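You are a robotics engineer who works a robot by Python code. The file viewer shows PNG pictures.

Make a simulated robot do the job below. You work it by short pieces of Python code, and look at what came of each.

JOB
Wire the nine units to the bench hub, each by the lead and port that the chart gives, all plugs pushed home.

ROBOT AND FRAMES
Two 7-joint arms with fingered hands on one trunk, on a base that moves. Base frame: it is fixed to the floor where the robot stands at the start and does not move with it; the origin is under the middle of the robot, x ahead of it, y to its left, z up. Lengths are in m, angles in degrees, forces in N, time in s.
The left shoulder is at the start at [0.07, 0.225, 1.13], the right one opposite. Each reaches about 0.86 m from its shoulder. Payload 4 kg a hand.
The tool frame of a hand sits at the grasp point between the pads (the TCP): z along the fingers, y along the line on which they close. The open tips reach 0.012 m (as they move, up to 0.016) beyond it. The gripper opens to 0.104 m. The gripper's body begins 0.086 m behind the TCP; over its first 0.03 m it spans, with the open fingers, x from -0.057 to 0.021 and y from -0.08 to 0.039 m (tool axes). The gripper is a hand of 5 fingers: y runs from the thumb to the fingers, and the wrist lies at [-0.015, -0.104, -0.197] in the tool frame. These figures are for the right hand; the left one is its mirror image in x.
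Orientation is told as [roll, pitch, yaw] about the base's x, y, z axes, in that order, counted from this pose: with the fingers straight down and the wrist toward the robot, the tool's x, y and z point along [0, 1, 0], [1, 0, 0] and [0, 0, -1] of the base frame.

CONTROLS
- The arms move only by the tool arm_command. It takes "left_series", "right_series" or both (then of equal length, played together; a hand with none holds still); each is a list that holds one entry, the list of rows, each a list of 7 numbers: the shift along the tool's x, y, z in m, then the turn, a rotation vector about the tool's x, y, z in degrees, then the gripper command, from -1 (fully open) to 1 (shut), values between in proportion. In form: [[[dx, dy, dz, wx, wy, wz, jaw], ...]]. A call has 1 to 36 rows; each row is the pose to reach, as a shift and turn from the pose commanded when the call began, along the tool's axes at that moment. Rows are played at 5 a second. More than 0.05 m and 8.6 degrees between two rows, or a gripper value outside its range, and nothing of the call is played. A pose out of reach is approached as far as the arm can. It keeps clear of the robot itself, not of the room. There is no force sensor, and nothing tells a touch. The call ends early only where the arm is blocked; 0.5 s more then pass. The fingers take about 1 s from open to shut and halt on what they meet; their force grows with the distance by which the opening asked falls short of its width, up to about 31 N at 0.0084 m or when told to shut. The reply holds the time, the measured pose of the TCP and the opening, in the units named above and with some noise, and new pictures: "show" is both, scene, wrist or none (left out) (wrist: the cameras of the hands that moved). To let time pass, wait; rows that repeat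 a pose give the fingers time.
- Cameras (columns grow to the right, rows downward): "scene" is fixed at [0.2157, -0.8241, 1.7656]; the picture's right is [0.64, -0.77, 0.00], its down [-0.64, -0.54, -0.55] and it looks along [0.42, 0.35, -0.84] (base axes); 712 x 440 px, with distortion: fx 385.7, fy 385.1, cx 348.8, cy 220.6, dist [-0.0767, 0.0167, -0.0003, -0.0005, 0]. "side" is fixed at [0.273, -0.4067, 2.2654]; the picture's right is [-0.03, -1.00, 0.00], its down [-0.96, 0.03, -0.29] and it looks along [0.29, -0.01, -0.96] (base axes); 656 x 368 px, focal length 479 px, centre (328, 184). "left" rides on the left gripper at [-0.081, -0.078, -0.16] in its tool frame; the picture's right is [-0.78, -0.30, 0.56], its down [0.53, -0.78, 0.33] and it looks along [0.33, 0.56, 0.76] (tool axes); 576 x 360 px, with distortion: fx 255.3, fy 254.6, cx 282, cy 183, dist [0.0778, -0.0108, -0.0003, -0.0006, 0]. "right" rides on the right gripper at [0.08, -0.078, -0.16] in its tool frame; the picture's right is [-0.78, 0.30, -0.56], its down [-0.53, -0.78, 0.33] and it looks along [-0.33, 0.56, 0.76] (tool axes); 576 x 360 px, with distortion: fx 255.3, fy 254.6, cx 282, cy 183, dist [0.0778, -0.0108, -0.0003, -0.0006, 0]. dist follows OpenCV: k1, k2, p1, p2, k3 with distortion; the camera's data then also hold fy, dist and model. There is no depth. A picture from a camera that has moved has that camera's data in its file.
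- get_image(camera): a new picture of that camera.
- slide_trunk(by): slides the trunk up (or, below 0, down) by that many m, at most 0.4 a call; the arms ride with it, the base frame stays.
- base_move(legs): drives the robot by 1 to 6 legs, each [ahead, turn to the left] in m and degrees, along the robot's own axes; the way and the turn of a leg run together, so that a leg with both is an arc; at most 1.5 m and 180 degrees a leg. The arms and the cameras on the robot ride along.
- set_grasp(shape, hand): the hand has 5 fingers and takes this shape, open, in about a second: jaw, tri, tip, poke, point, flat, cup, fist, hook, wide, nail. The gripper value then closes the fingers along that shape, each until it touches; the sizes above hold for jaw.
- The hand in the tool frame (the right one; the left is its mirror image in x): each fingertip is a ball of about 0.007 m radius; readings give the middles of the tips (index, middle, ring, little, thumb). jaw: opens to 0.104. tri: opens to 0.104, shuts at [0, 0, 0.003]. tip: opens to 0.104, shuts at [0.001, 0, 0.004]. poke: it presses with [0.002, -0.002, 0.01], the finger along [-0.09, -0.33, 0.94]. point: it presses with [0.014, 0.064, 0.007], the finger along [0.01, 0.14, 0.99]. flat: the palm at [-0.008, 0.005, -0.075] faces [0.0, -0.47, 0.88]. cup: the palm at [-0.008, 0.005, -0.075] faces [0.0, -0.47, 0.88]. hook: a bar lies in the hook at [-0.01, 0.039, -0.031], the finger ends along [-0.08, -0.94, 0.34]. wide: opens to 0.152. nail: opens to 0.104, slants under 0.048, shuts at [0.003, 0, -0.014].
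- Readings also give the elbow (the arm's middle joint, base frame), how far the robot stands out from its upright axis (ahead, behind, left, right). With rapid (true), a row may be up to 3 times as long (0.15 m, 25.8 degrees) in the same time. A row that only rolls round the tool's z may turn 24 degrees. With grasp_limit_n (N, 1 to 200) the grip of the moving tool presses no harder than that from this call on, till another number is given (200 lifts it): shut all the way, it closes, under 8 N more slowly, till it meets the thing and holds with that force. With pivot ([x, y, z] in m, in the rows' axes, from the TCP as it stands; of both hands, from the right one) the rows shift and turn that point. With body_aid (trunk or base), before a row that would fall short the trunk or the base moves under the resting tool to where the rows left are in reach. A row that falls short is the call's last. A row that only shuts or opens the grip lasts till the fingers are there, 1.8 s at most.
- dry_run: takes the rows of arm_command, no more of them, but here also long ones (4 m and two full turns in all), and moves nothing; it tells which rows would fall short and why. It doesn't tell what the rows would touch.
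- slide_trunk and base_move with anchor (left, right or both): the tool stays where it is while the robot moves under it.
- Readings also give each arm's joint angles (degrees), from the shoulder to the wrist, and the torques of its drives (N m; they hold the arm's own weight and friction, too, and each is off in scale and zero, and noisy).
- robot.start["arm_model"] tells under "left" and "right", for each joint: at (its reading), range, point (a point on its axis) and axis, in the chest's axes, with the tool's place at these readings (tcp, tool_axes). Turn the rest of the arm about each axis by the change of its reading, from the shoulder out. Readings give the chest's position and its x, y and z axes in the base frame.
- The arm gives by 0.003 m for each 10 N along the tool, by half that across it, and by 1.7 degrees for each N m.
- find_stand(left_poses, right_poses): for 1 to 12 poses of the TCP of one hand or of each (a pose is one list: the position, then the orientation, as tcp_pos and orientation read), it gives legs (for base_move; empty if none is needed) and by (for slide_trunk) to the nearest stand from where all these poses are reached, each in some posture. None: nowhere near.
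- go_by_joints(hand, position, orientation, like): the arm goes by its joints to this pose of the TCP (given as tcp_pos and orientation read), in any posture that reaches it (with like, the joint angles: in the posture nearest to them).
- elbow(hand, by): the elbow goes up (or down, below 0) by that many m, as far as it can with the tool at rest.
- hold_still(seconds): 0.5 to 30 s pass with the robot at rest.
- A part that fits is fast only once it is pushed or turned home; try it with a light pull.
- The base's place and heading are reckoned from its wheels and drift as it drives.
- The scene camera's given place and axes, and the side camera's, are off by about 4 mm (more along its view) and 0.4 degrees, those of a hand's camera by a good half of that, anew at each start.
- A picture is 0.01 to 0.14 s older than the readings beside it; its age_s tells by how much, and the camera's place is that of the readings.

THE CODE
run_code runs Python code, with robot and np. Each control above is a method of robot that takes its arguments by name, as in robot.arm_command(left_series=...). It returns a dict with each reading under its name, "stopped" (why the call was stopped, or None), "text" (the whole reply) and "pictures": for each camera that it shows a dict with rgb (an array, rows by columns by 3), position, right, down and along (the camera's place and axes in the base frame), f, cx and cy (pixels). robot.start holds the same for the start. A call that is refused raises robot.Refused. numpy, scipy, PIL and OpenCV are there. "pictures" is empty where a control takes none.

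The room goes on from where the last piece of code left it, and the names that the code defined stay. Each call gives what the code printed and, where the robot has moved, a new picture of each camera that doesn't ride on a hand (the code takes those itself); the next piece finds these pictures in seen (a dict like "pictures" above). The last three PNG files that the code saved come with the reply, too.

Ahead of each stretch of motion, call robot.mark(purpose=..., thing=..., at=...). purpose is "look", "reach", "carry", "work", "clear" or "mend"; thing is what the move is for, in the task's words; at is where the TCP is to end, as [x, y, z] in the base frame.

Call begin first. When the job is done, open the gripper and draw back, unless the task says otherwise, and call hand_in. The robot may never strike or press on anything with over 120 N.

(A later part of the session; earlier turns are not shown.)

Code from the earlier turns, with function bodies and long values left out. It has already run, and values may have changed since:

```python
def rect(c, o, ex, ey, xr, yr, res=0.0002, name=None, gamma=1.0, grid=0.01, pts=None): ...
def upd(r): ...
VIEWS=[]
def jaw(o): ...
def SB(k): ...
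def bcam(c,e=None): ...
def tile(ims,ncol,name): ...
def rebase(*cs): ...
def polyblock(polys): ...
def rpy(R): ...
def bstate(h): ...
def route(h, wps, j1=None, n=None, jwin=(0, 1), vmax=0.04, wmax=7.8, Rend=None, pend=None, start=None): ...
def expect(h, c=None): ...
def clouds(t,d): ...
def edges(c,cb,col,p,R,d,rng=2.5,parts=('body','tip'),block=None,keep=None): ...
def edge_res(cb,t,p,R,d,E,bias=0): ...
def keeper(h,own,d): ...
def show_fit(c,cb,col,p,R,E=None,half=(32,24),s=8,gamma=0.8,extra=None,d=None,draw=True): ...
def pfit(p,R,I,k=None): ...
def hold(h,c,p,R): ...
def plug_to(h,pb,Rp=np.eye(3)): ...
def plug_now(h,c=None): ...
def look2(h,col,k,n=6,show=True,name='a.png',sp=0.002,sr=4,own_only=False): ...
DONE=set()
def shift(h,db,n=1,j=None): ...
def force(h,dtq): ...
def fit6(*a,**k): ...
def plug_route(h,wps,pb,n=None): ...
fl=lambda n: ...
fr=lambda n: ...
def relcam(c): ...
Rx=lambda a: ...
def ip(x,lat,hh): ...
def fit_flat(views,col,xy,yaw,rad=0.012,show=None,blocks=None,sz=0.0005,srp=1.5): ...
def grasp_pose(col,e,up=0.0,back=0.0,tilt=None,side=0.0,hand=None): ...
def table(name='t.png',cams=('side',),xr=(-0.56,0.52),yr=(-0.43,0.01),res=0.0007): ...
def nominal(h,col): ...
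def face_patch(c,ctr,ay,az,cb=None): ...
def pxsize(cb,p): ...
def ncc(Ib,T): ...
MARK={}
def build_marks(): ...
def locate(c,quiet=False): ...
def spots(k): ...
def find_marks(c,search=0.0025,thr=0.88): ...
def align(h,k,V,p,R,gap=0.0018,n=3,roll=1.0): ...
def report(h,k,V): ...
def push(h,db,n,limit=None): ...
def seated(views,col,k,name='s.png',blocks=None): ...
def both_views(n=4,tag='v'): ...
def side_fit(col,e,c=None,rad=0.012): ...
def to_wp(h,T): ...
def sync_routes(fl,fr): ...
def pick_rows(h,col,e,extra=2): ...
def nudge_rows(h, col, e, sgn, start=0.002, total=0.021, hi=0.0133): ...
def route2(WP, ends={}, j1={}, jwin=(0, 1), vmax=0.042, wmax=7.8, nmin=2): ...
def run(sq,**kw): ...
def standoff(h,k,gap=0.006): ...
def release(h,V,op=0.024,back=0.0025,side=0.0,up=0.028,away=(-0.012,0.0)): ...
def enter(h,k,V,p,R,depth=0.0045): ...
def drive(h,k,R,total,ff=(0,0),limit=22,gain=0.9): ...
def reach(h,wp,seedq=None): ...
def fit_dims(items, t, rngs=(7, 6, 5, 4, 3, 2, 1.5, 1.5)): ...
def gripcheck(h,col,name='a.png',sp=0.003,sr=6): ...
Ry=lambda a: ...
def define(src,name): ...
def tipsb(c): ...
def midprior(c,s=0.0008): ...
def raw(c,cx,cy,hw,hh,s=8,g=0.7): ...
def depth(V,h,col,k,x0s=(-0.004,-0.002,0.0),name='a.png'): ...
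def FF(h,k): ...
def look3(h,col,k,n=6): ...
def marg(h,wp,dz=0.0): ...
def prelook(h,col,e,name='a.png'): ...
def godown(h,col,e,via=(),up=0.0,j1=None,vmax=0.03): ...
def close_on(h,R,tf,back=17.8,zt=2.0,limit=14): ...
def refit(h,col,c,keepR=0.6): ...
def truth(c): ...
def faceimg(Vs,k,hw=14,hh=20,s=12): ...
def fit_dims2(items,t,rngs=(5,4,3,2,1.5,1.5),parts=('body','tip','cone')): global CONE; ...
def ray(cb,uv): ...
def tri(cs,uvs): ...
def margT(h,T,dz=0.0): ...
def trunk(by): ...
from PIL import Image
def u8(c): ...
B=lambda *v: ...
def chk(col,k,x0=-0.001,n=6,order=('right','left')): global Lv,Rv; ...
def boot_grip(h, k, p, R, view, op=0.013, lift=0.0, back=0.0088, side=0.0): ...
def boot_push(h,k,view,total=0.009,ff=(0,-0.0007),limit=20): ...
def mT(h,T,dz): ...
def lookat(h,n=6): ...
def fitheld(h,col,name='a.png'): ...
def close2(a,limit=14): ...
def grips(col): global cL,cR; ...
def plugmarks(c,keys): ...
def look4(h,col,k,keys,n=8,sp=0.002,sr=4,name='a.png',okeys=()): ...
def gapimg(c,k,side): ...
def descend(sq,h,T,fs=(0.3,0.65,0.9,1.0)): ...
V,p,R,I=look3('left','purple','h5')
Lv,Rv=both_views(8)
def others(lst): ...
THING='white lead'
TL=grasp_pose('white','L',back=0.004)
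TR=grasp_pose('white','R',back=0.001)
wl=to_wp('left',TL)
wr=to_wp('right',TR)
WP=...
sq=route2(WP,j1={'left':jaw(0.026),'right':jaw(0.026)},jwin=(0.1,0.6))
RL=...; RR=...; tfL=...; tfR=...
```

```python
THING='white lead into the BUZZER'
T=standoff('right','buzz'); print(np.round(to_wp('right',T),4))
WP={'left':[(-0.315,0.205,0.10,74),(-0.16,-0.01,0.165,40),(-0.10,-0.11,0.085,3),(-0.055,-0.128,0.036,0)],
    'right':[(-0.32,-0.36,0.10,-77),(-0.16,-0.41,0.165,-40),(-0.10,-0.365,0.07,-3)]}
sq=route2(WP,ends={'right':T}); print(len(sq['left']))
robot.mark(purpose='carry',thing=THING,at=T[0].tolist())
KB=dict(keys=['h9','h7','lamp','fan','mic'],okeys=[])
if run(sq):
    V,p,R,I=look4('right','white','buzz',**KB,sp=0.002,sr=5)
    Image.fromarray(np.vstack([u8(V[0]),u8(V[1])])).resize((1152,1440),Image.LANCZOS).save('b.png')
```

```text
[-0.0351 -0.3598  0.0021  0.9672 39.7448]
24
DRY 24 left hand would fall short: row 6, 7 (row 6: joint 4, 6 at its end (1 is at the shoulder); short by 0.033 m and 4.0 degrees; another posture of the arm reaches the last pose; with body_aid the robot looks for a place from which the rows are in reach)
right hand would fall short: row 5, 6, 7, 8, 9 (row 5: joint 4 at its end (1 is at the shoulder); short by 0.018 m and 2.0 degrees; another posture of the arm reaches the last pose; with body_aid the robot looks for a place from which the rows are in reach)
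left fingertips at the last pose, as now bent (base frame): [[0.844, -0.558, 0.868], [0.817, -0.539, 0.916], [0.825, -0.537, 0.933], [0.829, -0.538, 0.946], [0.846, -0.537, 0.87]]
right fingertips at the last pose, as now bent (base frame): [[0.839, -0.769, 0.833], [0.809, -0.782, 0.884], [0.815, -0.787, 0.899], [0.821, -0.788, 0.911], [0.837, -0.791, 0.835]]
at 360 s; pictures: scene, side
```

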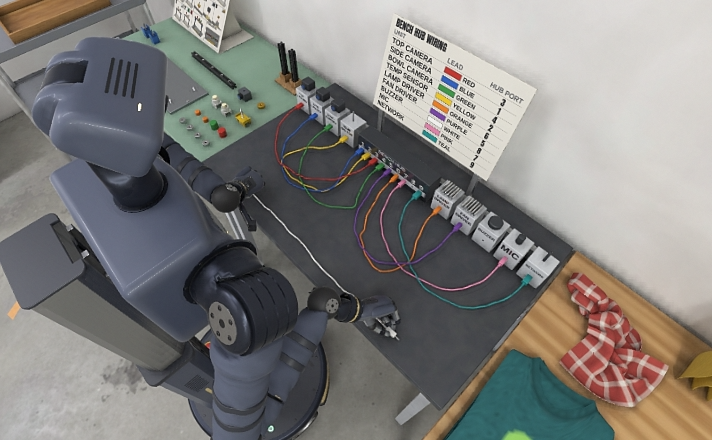

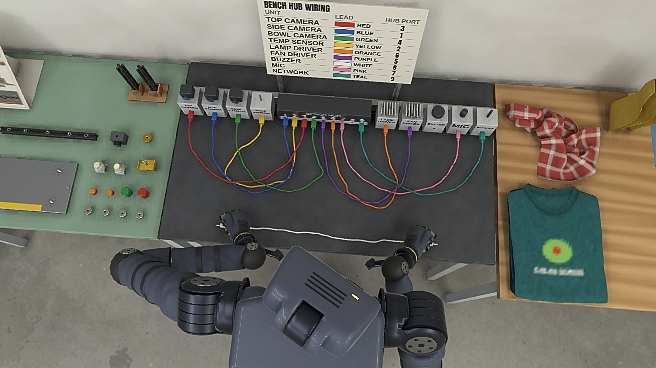

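```python
WP={'left':[(-0.325,0.235,0.025,80),(-0.255,0.15,0.105,63),(-0.16,-0.01,0.16,38),(-0.10,-0.11,0.085,3),(-0.055,-0.128,0.036,0)],
    'right':[(-0.328,-0.36,0.025,-80),(-0.255,-0.385,0.105,-62),(-0.16,-0.41,0.16,-38),(-0.10,-0.365,0.07,-3)]}
sq=route2(WP,ends={'right':T}); print(len(sq['left']))
if run(sq):
    V,p,R,I=look4('right','white','buzz',**KB,sp=0.002,sr=5)
    Image.fromarray(np.vstack([u8(V[0]),u8(V[1])])).resize((1152,1440),Image.LANCZOS).save('b.png')
```

```text
23
DRY 23 every row is in reach
left fingertips at the last pose, as now bent (base frame): [[0.844, -0.558, 0.868], [0.817, -0.539, 0.916], [0.825, -0.537, 0.933], [0.829, -0.538, 0.946], [0.846, -0.537, 0.87]]
right fingertips at the last pose, as now bent (base frame): [[0.839, -0.769, 0.833], [0.809, -0.782, 0.884], [0.815, -0.787, 0.899], [0.821, -0.788, 0.911], [0.837, -0.791, 0.835]]
left t 364.9 p [ 0.8434 -0.5479  0.8692] err mm [-1.   -1.62 -0.79] deg [ 0.18 -0.22  0.11] open 0.0126 idx [-0.6 11.3  2.7] thb [  1.  -11.4   1.9] q [62, 11, -84, 74, 44, -33, -29]
right t 364.9 p [ 0.8378 -0.7791  0.8383] err mm [ 0.99 -1.71  2.2 ] deg [ 0.1  -0.25 -0.07] open 0.011 idx [ 1.1 11.1  4. ] thb [  0.4 -11.7   2.4] q [32, 35, -16, 62, 87, -63, -120]
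   h9 [78] [ 0.05 -0.33]   fan [40] [0.98 0.6 ]
right e [-0.7  1.8 -0.   0.3  0.1 -2.2] sockets ['h9', 'fan'] marks ['lamp'] 10 rms px 0.25

left e [-0.9 -0.2  0.7  0.2 -0.5  0.1] sockets ['h8'] marks ['buzz', 'fan', 'lamp'] 20 rms px 0.07
front [-17.45  -1.02   1.48] rpy [-1.8 -2.7 -0.7] tip [-4.47 -1.18  2.1 ] +- [0.26 0.36 0.25] [2.1 0.3 0.5] [46, 29] 0.56
tips [[-17.0, 12.2, 3.0], [-16.8, -10.6, 2.8]]
at 365 s; pictures: scene, side, a.png, b.png
```

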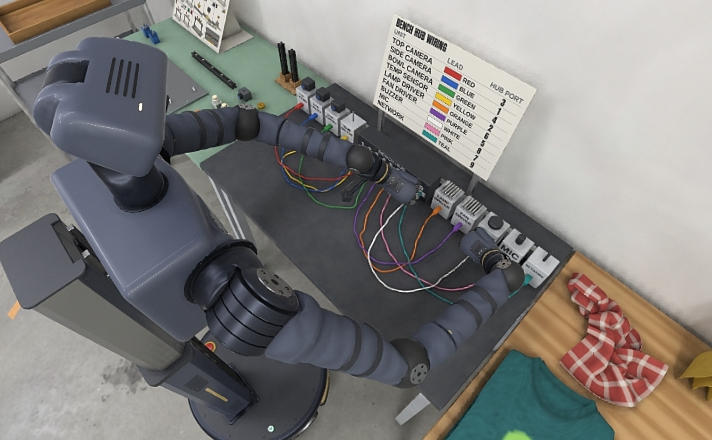

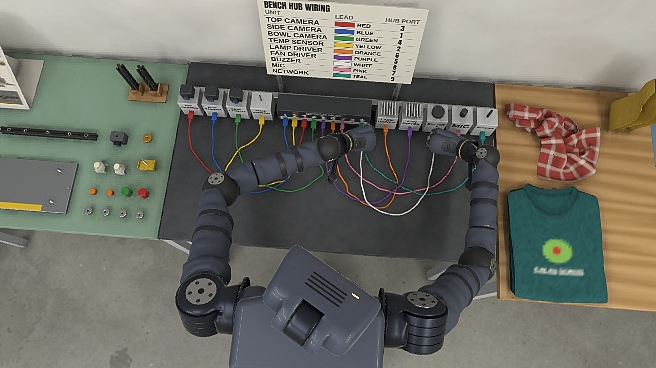

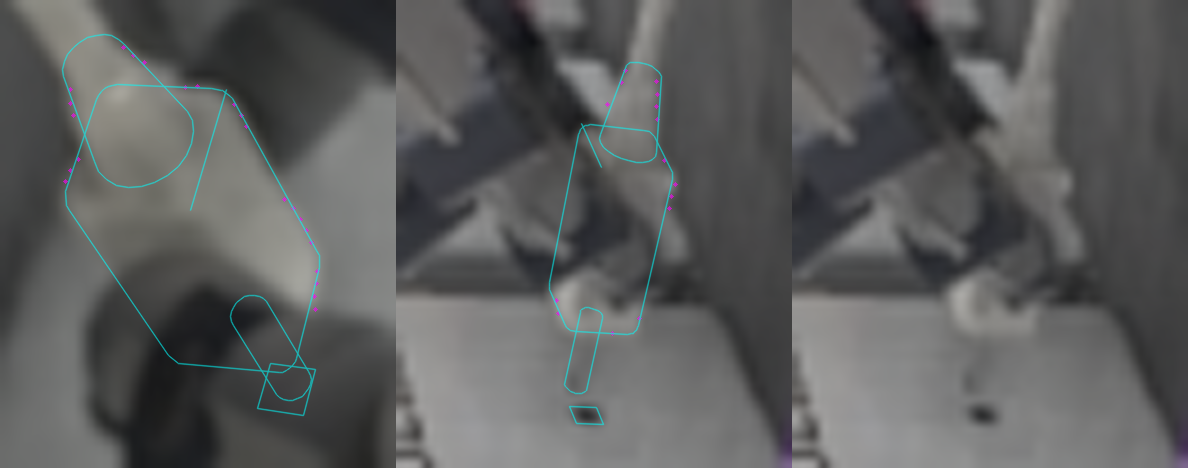

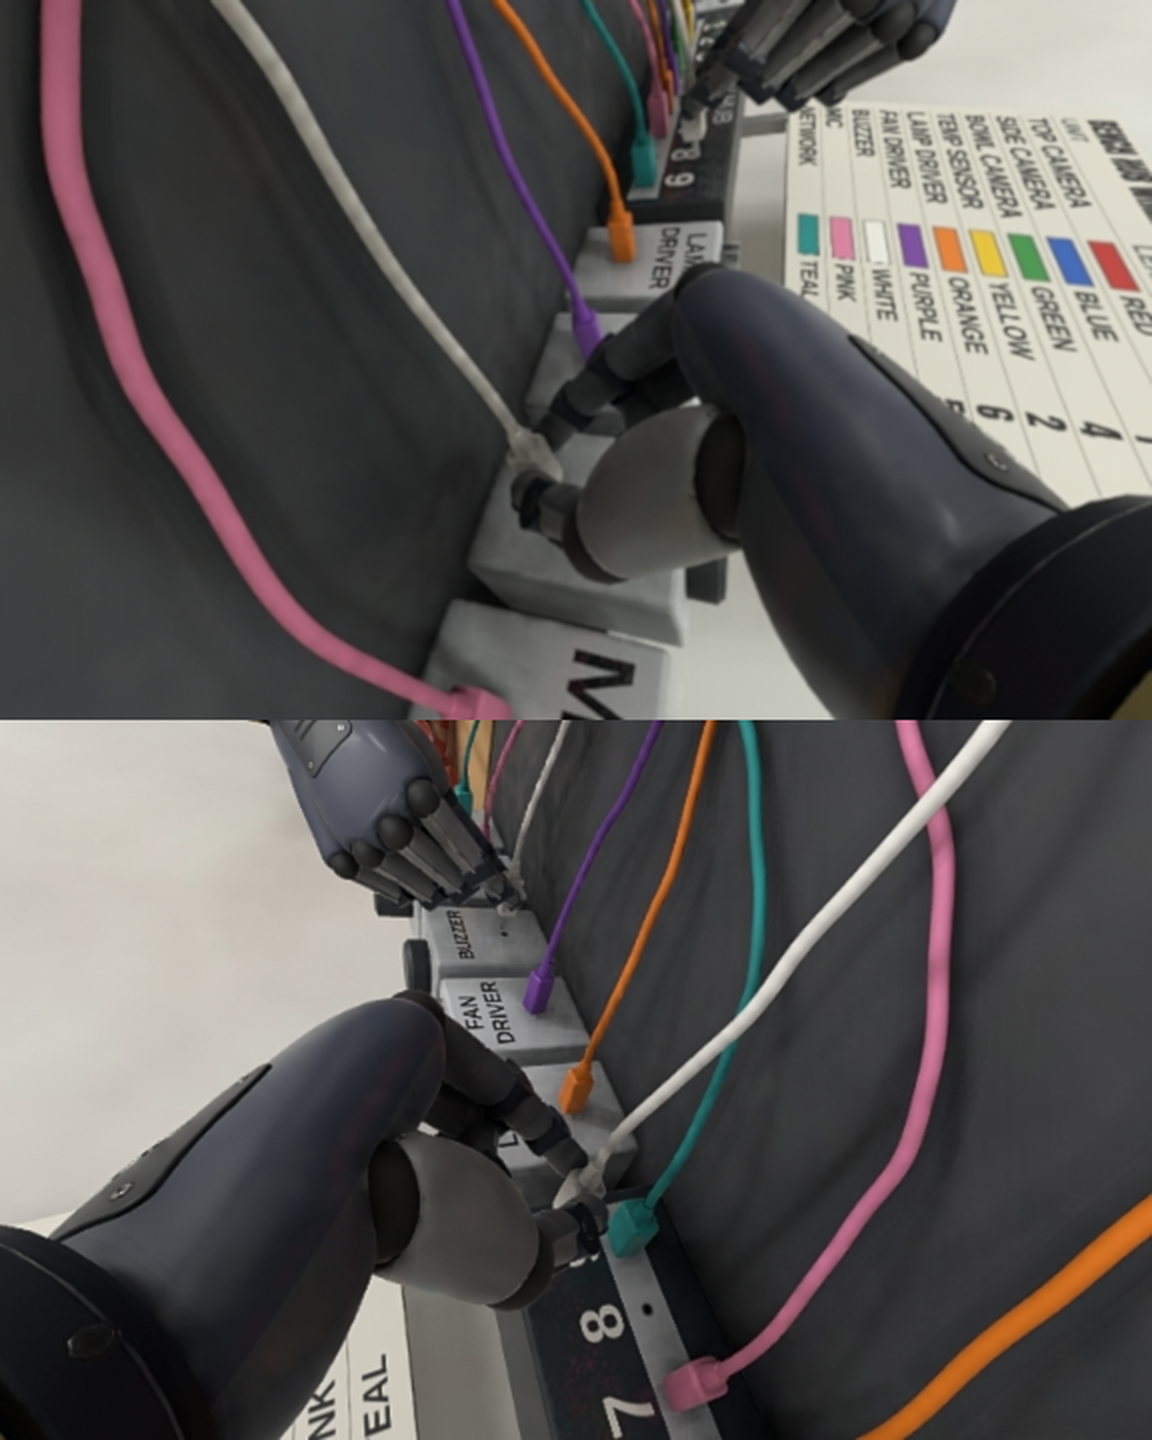

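```python
print([(k,np.round(MARK[k]['off']*1000,1).tolist()) for k in MARK if k[0] in('mic','buzz')]); print(MARK[[k for k in MARK if k[0]=='mic'][0]].keys())
good=[v for v in VIEWS if 'marks' in v and sum(k[0]=='mic' for k in v['marks'])>=4]
print(len(good),[(v['hand'],v.get('tag'),np.round(bcam(v)['position'],2).tolist()) for v in good][-12:])
ims=[rect(bcam(v),SB('mic'),[0,-1,0],[0,0,1],(-0.04,0.04),(-0.032,0.055),0.0002,gamma=0.8,grid=0.01) for v in [V[0]]+good[-2:]]
tile(ims,3,'t.png')
```

```text
[(('buzz', 0), [0.0, -23.9, 24.0]), (('buzz', 1), [0.0, -23.9, 30.9]), (('buzz', 2), [0.0, -23.9, 38.0]), (('buzz', 3), [0.0, -16.1, 24.1]), (('buzz', 4), [0.0, -16.1, 31.0]), (('buzz', 5), [0.0, -16.2, 38.0]), (('buzz', 6), [0.0, -6.0, 24.0]), (('buzz', 7), [0.0, -5.9, 30.9]), (('buzz', 8), [0.0, -5.9, 38.0]), (('buzz', 9), [0.0, 6.0, 24.0]), (('buzz', 10), [0.0, 6.0, 31.0]), (('buzz', 11), [0.0, 6.0, 38.1]), (('buzz', 12), [0.0, 16.1, 24.0]), (('buzz', 13), [0.0, 16.1, 31.0]), (('buzz', 14), [0.0, 16.1, 38.1]), (('buzz', 15), [0.0, 24.0, 24.1]), (('buzz', 16), [0.0, 24.1, 31.0]), (('buzz', 17), [0.0, 24.1, 38.1]), (('mic', 0), [0.0, -24.0, 24.0]), (('mic', 1), [0.0, -24.0, 31.0]), (('mic', 2), [0.0, -24.0, 38.0]), (('mic', 3), [0.0, -16.0, 24.0]), (('mic', 4), [0.0, -15.9, 31.0]), (('mic', 5), [0.0, -16.0, 38.0]), (('mic', 6), [0.0, -6.0, 24.0]), (('mic', 7), [0.0, -6.0, 31.0]), (('mic', 8), [0.0, -6.0, 38.0])]
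dict_keys(['off', 'T', 'ps', 'h'])
17 [('left', 'obs', [-0.22, -0.14, 0.1]), ('right', 'pre', [-0.36, -0.32, 0.05]), ('right', 'grip', [-0.36, -0.32, 0.05]), ('left', 'obs', [-0.22, -0.22, 0.1]), ('left', 'obs', [-0.22, -0.22, 0.1]), ('left', 'obs', [-0.22, -0.21, 0.1]), ('left', 'obs', [-0.22, -0.21, 0.1]), ('left', 'v', [-0.21, -0.21, 0.1]), ('right', 'pre', [-0.4, -0.07, 0.05]), ('right', 'pre', [-0.4, -0.07, 0.05]), ('right', 'pre', [-0.45, -0.19, 0.05]), ('right', 'pre', [-0.45, -0.19, 0.05])]
at 365 s; pictures: t.png
```

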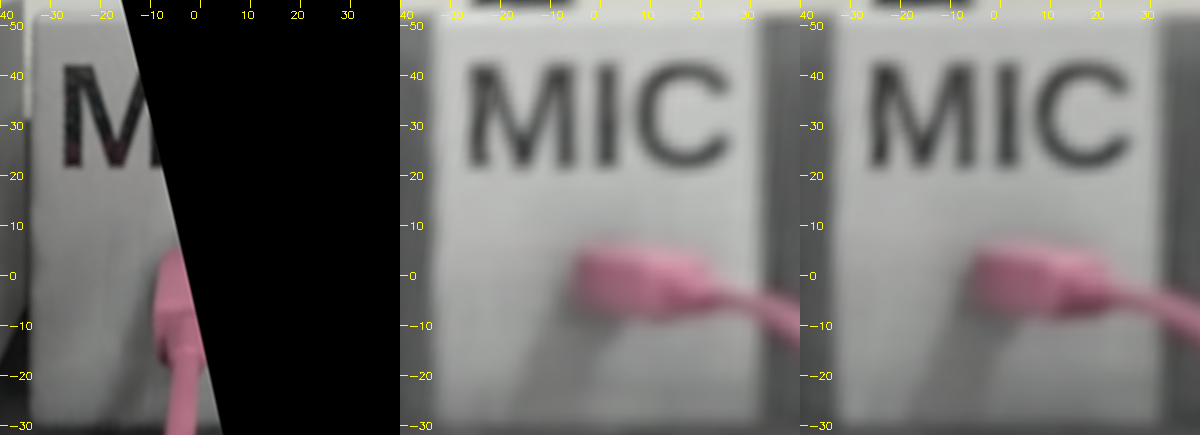

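```python
for v in good: print(v['hand'],v.get('tag'),np.round(bcam(v)['position'],2).tolist(),list(v['obs']),len(v['marks']), np.round(v['e']*1000,1))
```

```text
right v [-0.23, -0.26, 0.11] ['buzz', 'mic'] 28 [-0.3  0.7 -0.3 -0.9 -0.4  0.3]
right v [-0.23, -0.26, 0.11] ['buzz', 'mic'] 27 [-0.2  0.5 -0.3 -1.2 -0.4  0.3]
right v [-0.4, -0.18, 0.14] ['buzz', 'mic', 'net'] 38 [-0.1  1.6 -0.5  2.4 -0.1  0.8]
right pre [-0.28, -0.23, 0.05] ['buzz', 'mic'] 27 [-1.1  0.1 -0.4  1.  -0.3 -0.6]
left obs [-0.22, -0.14, 0.1] ['buzz'] 29 [-1.4 -0.5  0.5 -1.3 -0.  -3.8]
left obs [-0.22, -0.14, 0.1] ['buzz'] 22 [ 0.2  0.2 -0.1  0.9 -0.3 -1.9]
right pre [-0.36, -0.32, 0.05] ['net'] 15 [-0.8 -0.2 -0.6  0.9  0.3 -0.8]
right grip [-0.36, -0.32, 0.05] ['net'] 14 [ 0.2  0.1  0.  -0.3 -0.3  0.5]
left obs [-0.22, -0.22, 0.1] ['fan'] 13 [-1.6 -1.2  1.7 -0.8  0.1 -1.1]
left obs [-0.22, -0.22, 0.1] ['fan'] 12 [-1.6 -1.2  1.8 -1.   0.1 -1.4]
left obs [-0.22, -0.21, 0.1] ['fan'] 11 [-1.6 -1.2  1.8 -1.   0.1 -1.5]
left obs [-0.22, -0.21, 0.1] ['fan'] 15 [-1.2  0.1  1.2 -0.5 -0.  -1.2]
left v [-0.21, -0.21, 0.1] ['fan'] 20 [-2.2 -0.8 -1.3 -0.5  0.6 -0.5]
right pre [-0.4, -0.07, 0.05] ['fan', 'buzz'] 45 [-0.8  0.7 -0.3  0.6  0.8 -2.3]
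right pre [-0.4, -0.07, 0.05] ['fan', 'buzz'] 44 [-0.5  0.5 -0.4  0.8  1.  -0.7]
right pre [-0.45, -0.19, 0.05] ['buzz'] 28 [-0.3  0.4 -0.7 -1.1  1.2  0.2]
right pre [-0.45, -0.19, 0.05] ['buzz'] 25 [-0.3 -0.  -0.1 -1.1  0.1  0.1]
at 365 s; pictures: none, as the robot has not moved
```

```python
m0=MARK[('mic',0)]; print(m0['h'],m0['T'].shape,m0['ps'])
src=good[3]; cb=bcam(src); hy,hz=0.004,0.004; j=20
tile([rect(bcam(v),SB('mic'),[0,-1,0],[0,0,1],(-0.04,0.04),(-0.01,0.055),0.0002,gamma=0.8,grid=0.01) for v in (good[0],good[3],good[6])],3,'t.png')
new={}
for y in (0.0245,0.0215):
    for z in (0.0235,0.031,0.0405):
        P_=SB('mic')+[0,y,z]; T_,ok=face_patch(src,P_,(-hy,hy),(-hz,hz),cb); ds=[]
        for v in (good[0],good[1],good[2],good[3],good[6],good[7],good[13],good[14]):
            Ib,ok2=face_patch(v,P_,(-hy-0.002,hy+0.002),(-hz-0.002,hz+0.002),bcam(v))
            if ok2.all():
                s_,dy,dz=ncc(Ib,T_)
                if s_>0.9: ds.append((dy,dz))
        ds=np.array(ds); print(y,z,len(ds),np.round(ds.mean(0)*1000,2),np.round(ds.std(0)*1000,2))
        if z!=0.031: new['mic',j]=dict(off=np.array([0,y,z])+[0,*ds.mean(0)],T=T_,ps=pxsize(cb,P_),h=(hy,hz)); j+=1
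```

```text
(0.0055, 0.007) (57, 45) 0.759456399657448
0.0245 0.0235 6 [0.18 0.23] [0.2  0.22]
0.0245 0.031 3 [0.04 0.22] [0.03 0.2 ]
0.0245 0.0405 6 [-0.01  0.01] [0.12 0.12]
0.0215 0.0235 6 [0.17 0.2 ] [0.21 0.2 ]
0.0215 0.031 5 [-0.07 -0.46] [0.11 0.75]
0.0215 0.0405 6 [-0.01  0.01] [0.06 0.11]
at 365 s; pictures: t.png
```

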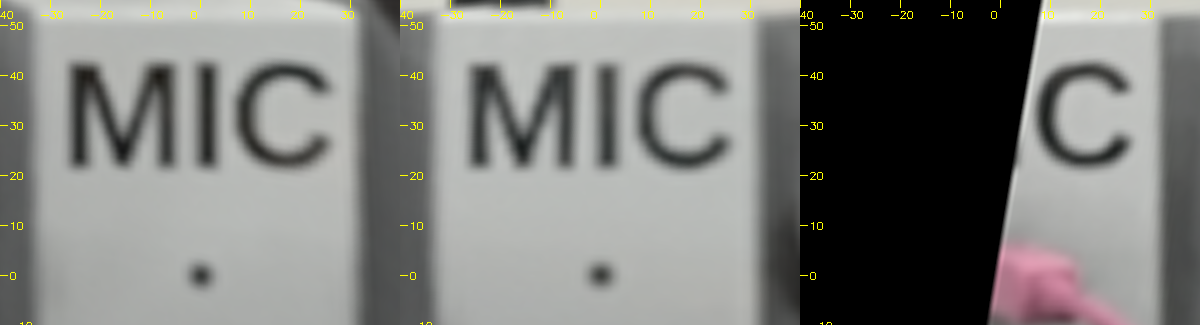

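```python
MARK.update(new)
define('''
def find_marks(c,search=0.0025,thr=0.88):
    o=_fm(c,0.0013,thr); o2=_fm(c,search,thr) if (len(o)<4 or WIDE) else {}
    o2.update(o); return o2
''','fm2')
WIDE=True
KB=dict(keys=['h9','h7','lamp'],okeys=[])
V,p,R,I=look4('right','white','buzz',**KB,sp=0.002,sr=5,n=10)
tile([rect(bcam(V[0]),SB('mic'),[0,-1,0],[0,0,1],(-0.04,0.04),(-0.01,0.055),0.0002,gamma=0.8,grid=0.01)],1,'t.png')
```

```text
h9 [77] [ 0.04 -0.38]   lamp [80] [ 0.19 -0.35]
right e [-1.3  0.4  0.1  0.4 -1.8  0.6] sockets ['h9', 'lamp'] marks ['lamp', 'mic'] 14 rms px 0.18

left e [-0.7 -0.1  0.6 -0.  -0.7 -1.4] sockets ['h8'] marks ['buzz', 'fan', 'lamp'] 31 rms px 0.12
front [-17.07  -1.86   1.26] rpy [-1.6 -2.9 -0.6] tip [-4.08 -1.99  1.93] +- [0.26 0.37 0.25] [2.1 0.3 0.5] [45, 28] 0.57
tips [[-17.8, 11.7, 3.4], [-17.6, -11.1, 3.2]]
at 365 s; pictures: a.png, t.png
```

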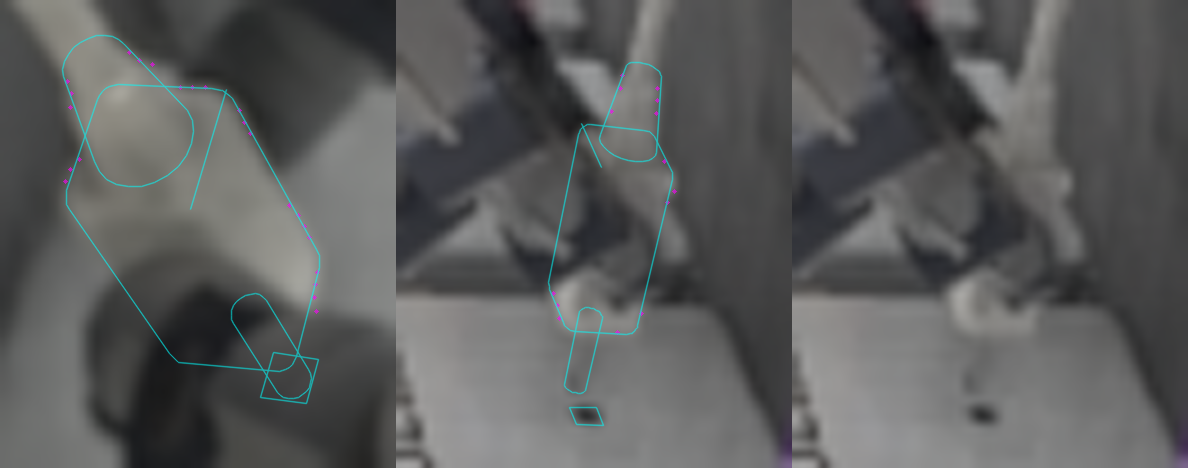

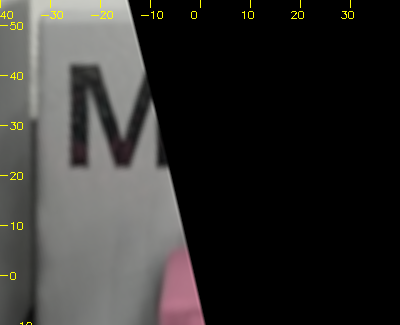

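```python
align('right','buzz',V,p,R,gap=0.0022,roll=0)
V,p,R,I=look4('right','white','buzz',**KB,n=10)
```

```text
right t 365.7 p [ 0.8407 -0.7772  0.8373] err mm [ 1.43 -0.05 -0.35] deg [-0.33 -0.09 -0.04] open 0.011 idx [ 1.1 11.1  4. ] thb [  0.4 -11.7   2.4] q [35, 35, -18, 59, 86, -65, -119]
   h9 [78] [ 0.13 -0.28]   lamp [82] [ 0.28 -0.32]
right e [-0.7  0.9 -0.2 -1.2 -1.4  0.3] sockets ['h9', 'lamp'] marks ['lamp', 'mic'] 15 rms px 0.28

left e [-0.8 -0.1  0.6 -0.2 -0.4 -1. ] sockets ['h8'] marks ['buzz', 'fan', 'lamp'] 28 rms px 0.09
front [-14.44  -0.85  -0.44] rpy [-2.4 -0.3  0.5] tip [-1.44 -0.75 -0.36] +- [0.32 0.43 0.31] [2.  0.4 0.5] [44, 25] 0.61
tips [[-17.9, 11.5, 3.7], [-18.0, -11.4, 3.3]]
at 366 s; pictures: scene, side, a.png
```

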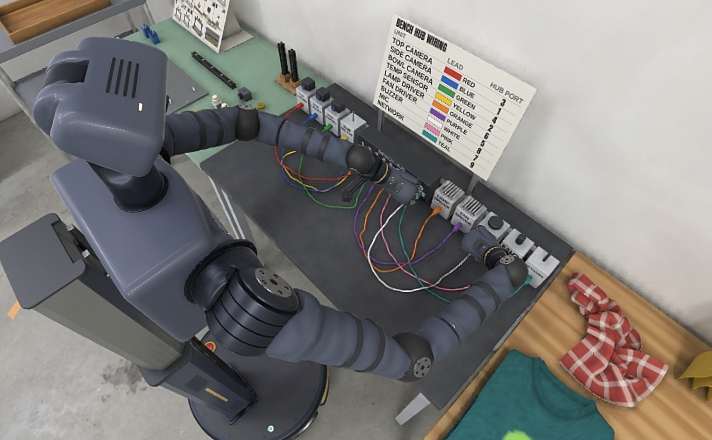

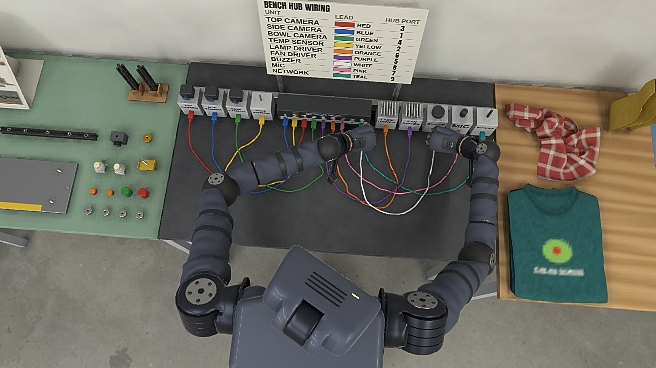

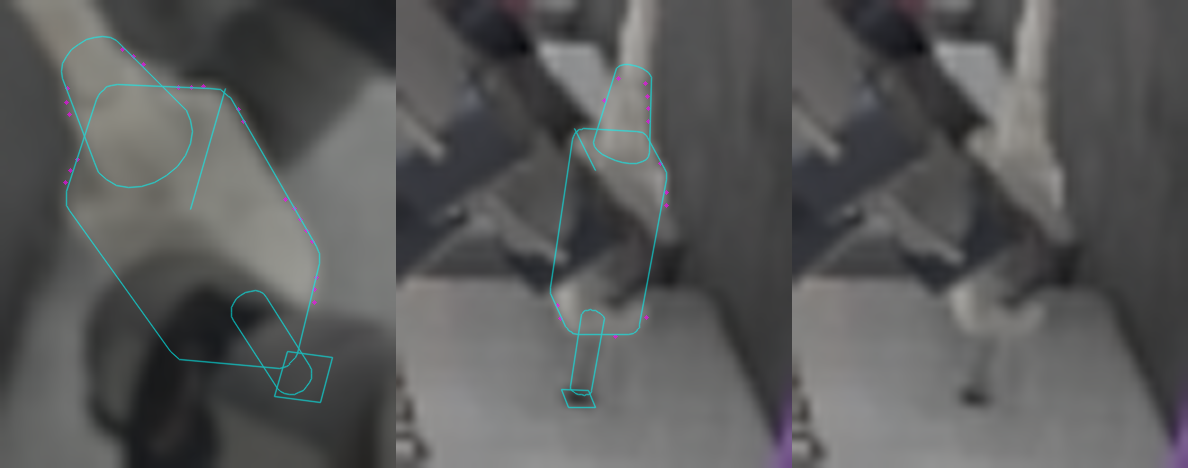

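```python
enter('right','buzz',V,p+np.array([0,0.00015,0.0001]),R)
V,p,R,I=look4('right','white','buzz',**KB,n=10); print(FF('right','buzz'))
```

```text
right t 367.0 p [ 0.8441 -0.7778  0.8366] err mm [-1.5   0.68 -0.96] deg [0.03 0.15 0.1 ] open 0.0111 idx [ 0.8 10.3  3. ] thb [  0.6 -12.4   1.7] q [36, 34, -18, 57, 86, -65, -120]
tilt [-0.0003, -0.0001, 1.0]
   h9 [83] [0.03 1.44]   h7 [43] [0.19 1.09]   lamp [85] [0.24 1.26]
right e [-1.5  1.1 -0.7 -1.6 -2.  -0.8] sockets ['h9', 'h7', 'lamp'] marks ['lamp', 'mic'] 12 rms px 0.27

left e [-0.3  0.1 -0.6  1.2 -0.1 -0.1] sockets ['h8'] marks ['buzz', 'fan', 'lamp'] 25 rms px 0.09
front [-10.69  -0.26   0.2 ] rpy [-0.9 -3.2 -0.4] tip [ 2.29 -0.35  0.93] +- [0.3  0.39 0.29] [2.  0.3 0.5] [47, 25] 0.44
tips [[-17.3, 11.2, 4.2], [-17.2, -11.6, 3.9]]
(np.float64(0.001229063324525056), -0.0007)
at 367 s; pictures: scene, side, a.png
```

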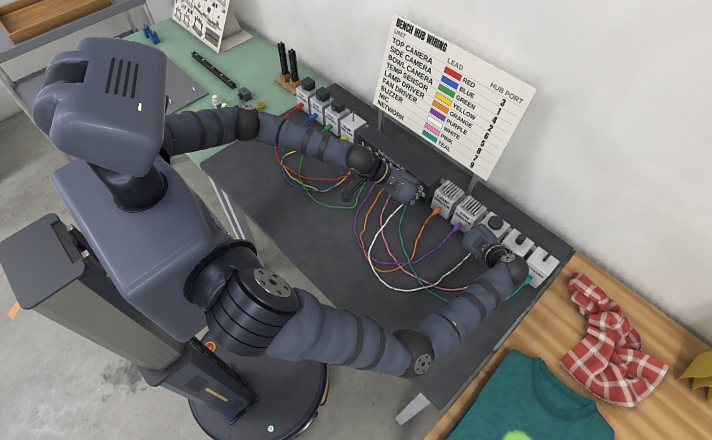

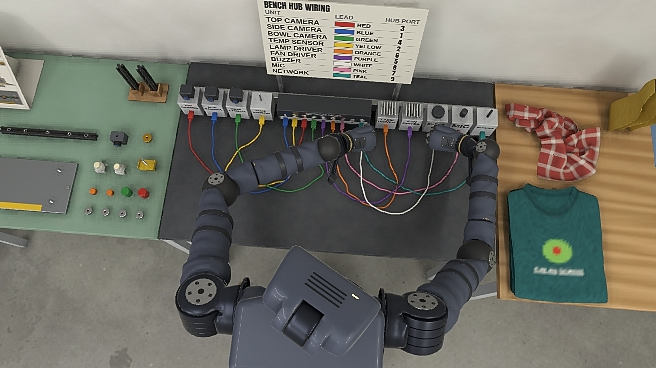

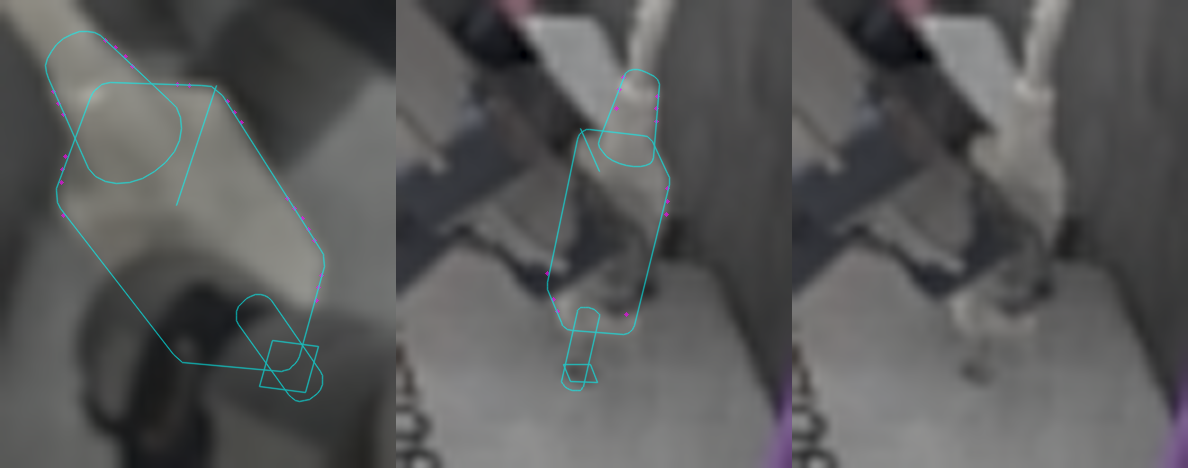

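```python
drive('right','buzz',R,0.018,(0.0012,-0.0014),gain=0.8)
V,p,R,I=look3('right','white','buzz')
```

```text
right t 368.9 p [ 0.8571 -0.7784  0.8374] err mm [-6.5   1.18 -0.01] deg [0.38 0.62 0.23] open 0.0092 idx [ 0.8 10.3  3. ] thb [ 1.9 -9.9  1.3] q [40, 32, -19, 51, 86, -66, -122]
tilt [-0.0025, 0.0002, 1.0]
right e [-0.4  1.3 -0.9  0.5  0.   0.9] sockets [] marks ['lamp', 'mic'] 15 rms px 0.28
left e [-0.6  0.  -0.6  0.9 -0.1 -2.7] sockets ['h8'] marks ['buzz', 'fan', 'lamp'] 16 rms px 0.11
front [-0.75  0.15  0.36] rpy [ 1.7 -1.1 -1.6] tip [12.25 -0.21  0.61] +- [0.34 0.38 0.31] [3.  0.5 0.6] [38, 24] 0.61
front [-0.73  0.19  0.33] rpy [ 1.3 -1.  -1.5] tip [12.26 -0.15  0.56] +- [0.34 0.38 0.31] [3.  0.5 0.6] [40, 25] 0.62
front [-0.61  0.25  0.3 ] rpy [ 1.3 -1.1 -1.5] tip [12.39 -0.1   0.54] +- [0.36 0.37 0.28] [2.8 0.4 0.5] [39, 24] 0.58
tips in plug frame [[-15.5, 10.9, 3.6], [-16.4, -9.4, 3.8]]
   by hand pose [ 2.42  1.   -0.27] commanded [ 9.5   0.94 -0.23]
at 369 s; pictures: scene, side, a.png
```

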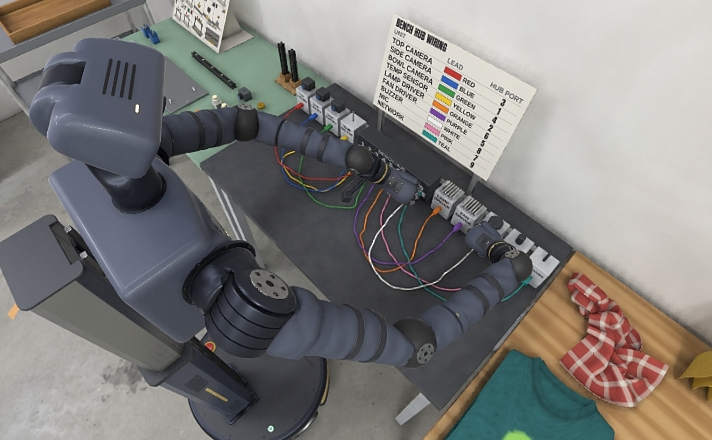

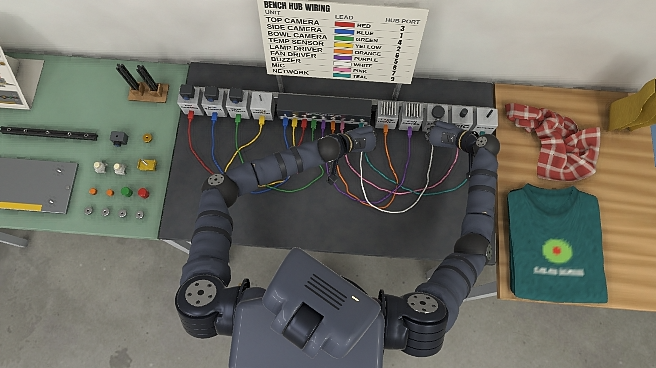

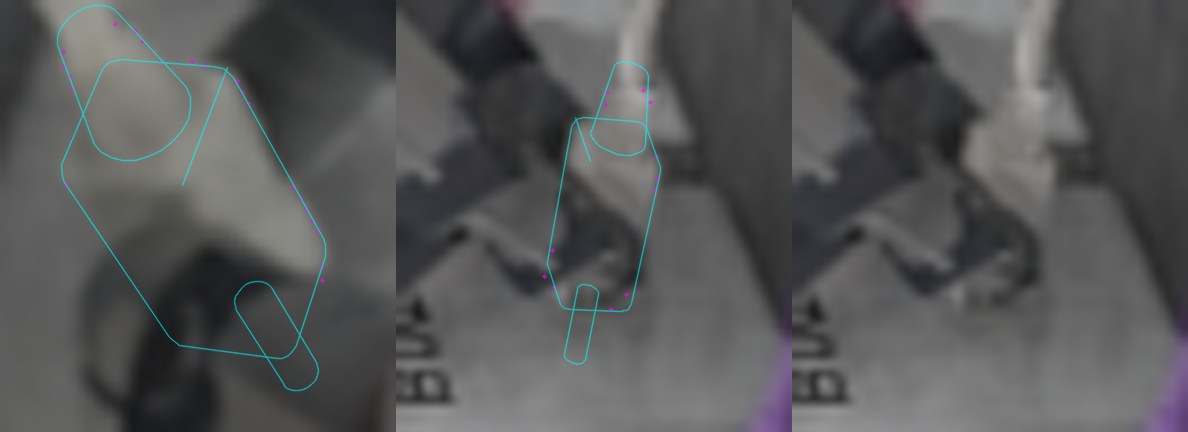

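```python
release('right',V,op=0.022,back=0.0025,up=0.028,away=(-0.012,0))
DONE.add('buzz')
Lv,Rv=both_views(8); seated([Rv,Lv],'white','buzz')
others((('purple','fan'),('orange','lamp'),('teal','h9'),('pink','h7'),('pink','mic')))
A,pH,RH=fitheld('left','white')
tile([gapimg(Lv,'buzz',1),gapimg(Lv,'fan',1),gapimg(Lv,'lamp',1),gapimg(Rv,'buzz',-1),gapimg(Rv,'fan',-1),gapimg(Rv,'lamp',-1)],3,'c.png')
```

```text
right t 370.8 p [ 0.8545 -0.778   0.8357] err mm [ 0.36  0.47 -1.86] deg [0.25 0.33 0.01] open 0.0246 idx [ 0.6 18.6  4.3] thb [ -0.4 -18.8   2.7] q [38, 33, -18, 54, 86, -66, -121]
right t 371.9 p [ 0.8425 -0.7775  0.863 ] err mm [ 0.27 -0.46 -2.56] deg [0.25 0.33 0.01] open 0.0246 idx [ 0.6 18.6  4.3] thb [ -0.4 -18.8   2.7] q [36, 36, -18, 62, 85, -67, -115]
left e [-1.9  0.5  0.7  0.4 -0.2 -0.9] sockets ['h8'] marks ['buzz', 'fan', 'lamp'] 18 rms px 0.09
right e [ 0.2  0.2  0.3  1.  -0.3 -0.9] sockets [] marks ['buzz', 'lamp', 'mic'] 25 rms px 0.14
front [-0.63  0.09  0.34] rpy [ 1.2 -0.9 -1.7] tip [12.36 -0.29  0.55] +- [0.24 0.18 0.2 ] [0.9 0.3 0.3] [94, 58] 0.44
fan front [-0.84 -0.   -0.23] rpy [-2.6 -1.4 -0.4] tip [ 7.96 -0.07 -0.01] +- [0.29 0.37 0.25] [1.3 0.4 0.6] [71, 85] 0.56
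lamp front [-0.79  0.34  0.38] rpy [-0.5  1.5 -0.8] tip [8.   0.22 0.15] +- [0.19 0.23 0.16] [1.  0.2 0.4] [69, 79] 0.51
h9 front [-1.    0.23  0.46] rpy [0.  0.2 0.2] tip [11.3   0.28  0.43] +- [0.27 0.34 0.24] [0.9 0.4 0.6] [93, 77] 0.31
h7 front [-1.01 -0.06  0.47] rpy [ 0.1  0.2 -0.1] tip [11.99 -0.09  0.43] +- [0.48 0.18 0.38] [0.7 0.7 0.3] [86, 63] 0.29
mic front [-0.26  0.34  0.02] rpy [-2.   0.8  0. ] tip [12.74  0.35 -0.16] +- [0.33 0.2  0.29] [0.9 0.5 0.3] [64, 60] 0.26
front [ -30.91 -128.34   34.23] rpy [-0.3 -4.8  2.2] tip [ -17.97 -127.84   35.31] +- [0.22 0.37 0.29] [1.7 0.5 0.5] [35, 34] 0.58
tips [[-24.9, -11.5, 1.6], [-24.5, 11.5, 4.3]]
at 372 s; pictures: scene, side, s.png, a.png, c.png
```

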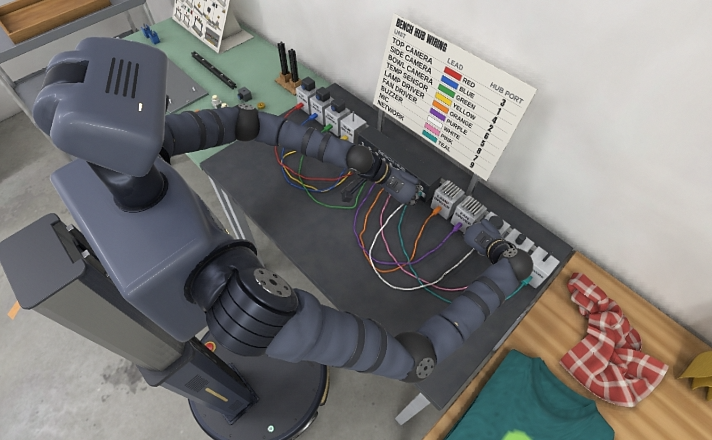

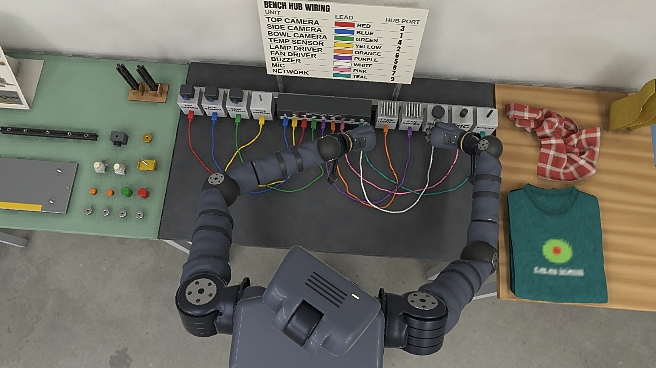

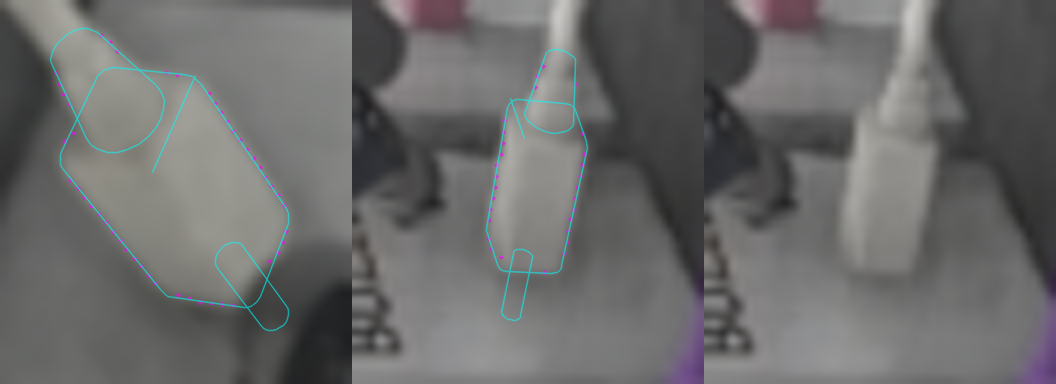

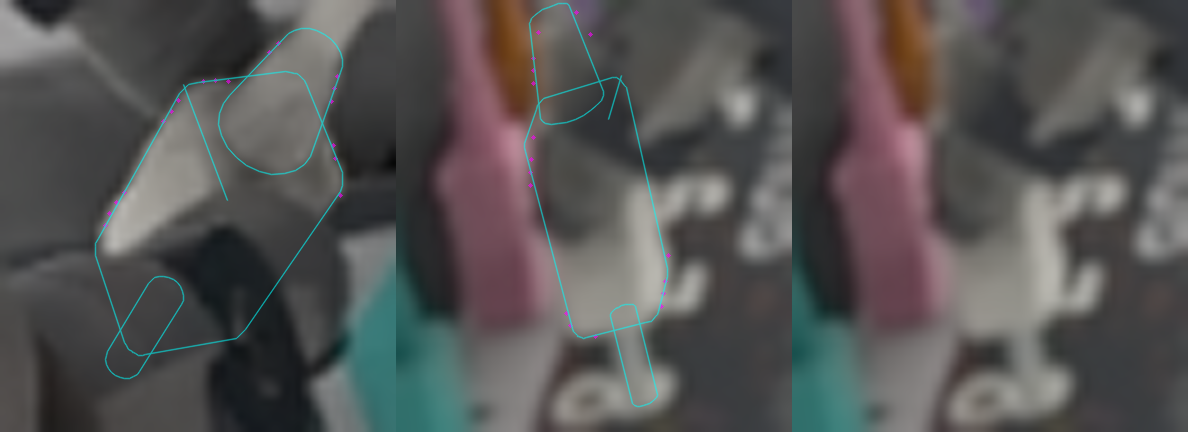

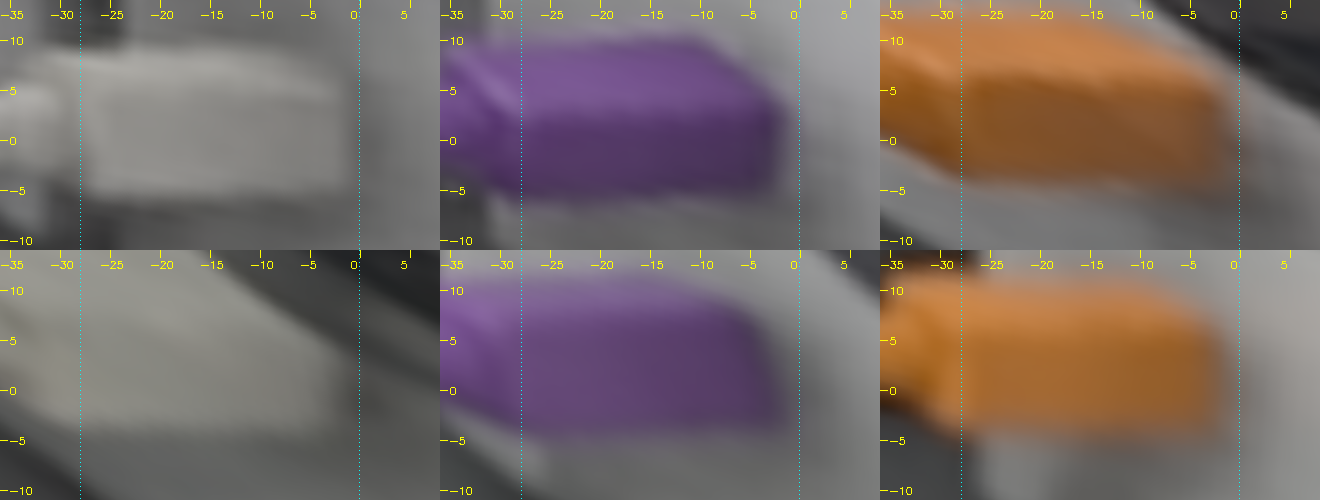

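```python
hold('left',A,pH,RH); rebase(Rv)
THING='white lead into hub port 8'
T=standoff('left','h8',gap=0.0065); e=to_wp('left',T); print(np.round(e,4))
sq=route2({'left':[(e[0]-0.004,e[1],0.026,e[3],e[4])],'right':[(-0.05,-0.315,0.042,0)]},vmax=0.02,nmin=4)
sq=descend(sq,'left',T)
robot.mark(purpose='carry',thing=THING,at=T[0].tolist())
K8=dict(keys=['lamp','fan','h7','h6','mic'],okeys=['h9','lamp','fan'])
if run(sq):
    V,p,R,I=look4('left','white','h8',**K8,sp=0.002,sr=5,n=10)
    Image.fromarray(np.vstack([u8(V[0]),u8(V[1])])).resize((1152,1440),Image.LANCZOS).save('b.png')
```

```text
[-0.0439 -0.0923  0.0037 -2.1118 35.4125]
DRY 8 every row is in reach
left fingertips at the last pose, as now bent (base frame): [[0.86, -0.523, 0.835], [0.833, -0.506, 0.891], [0.843, -0.505, 0.907], [0.85, -0.504, 0.918], [0.863, -0.5, 0.837]]
right fingertips at the last pose, as now bent (base frame): [[0.832, -0.714, 0.874], [0.803, -0.732, 0.918], [0.811, -0.736, 0.935], [0.815, -0.739, 0.947], [0.827, -0.75, 0.875]]
left t 374.0 p [ 0.8596 -0.5118  0.8375] err mm [-0.29  0.32 -0.28] deg [-0.02  0.01 -0.08] open 0.01 idx [-1.7 11.3  4.6] thb [ -0.6 -11.7   2.2] q [64, 14, -89, 67, 65, -27, -46]
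right t 374.0 p [ 0.8272 -0.7318  0.8777] err mm [-0.17 -0.83  1.71] deg [0.05 0.4  0.21] open 0.0246 idx [ 0.6 18.6  4.3] thb [ -0.4 -18.8   2.7] q [29, 37, -19, 79, 79, -61, -103]
   lamp [62] [-0.23 -0.  ]   fan [73] [-0.    0.02]   h7 [95] [-0.48  0.06]   mic [69] [-0.15 -0.26]
left e [-0.6  0.4  0.4  0.1 -1.1 -0.1] sockets ['lamp', 'fan', 'h7', 'mic'] marks ['buzz', 'fan'] 23 rms px 0.12
   h9 [73] [-0.06  0.04]   lamp [74] [ 0.14 -0.27]   fan [81] [-0.2  -0.21]
right e [-2.  -0.5  0.  -0.4 -0.6 -4. ] sockets ['h9', 'lamp', 'fan'] marks ['buzz', 'fan', 'lamp'] 26 rms px 0.19
front [-20.28   1.27   0.4 ] rpy [-0.6  0.4  0.5] tip [-7.28  1.38  0.3 ] +- [0.27 0.4  0.33] [1.9 0.4 0.5] [33, 32] 0.51
tips [[-24.4, -11.7, 1.4], [-23.9, 11.3, 4.3]]
at 374 s; pictures: scene, side, a.png, b.png
```

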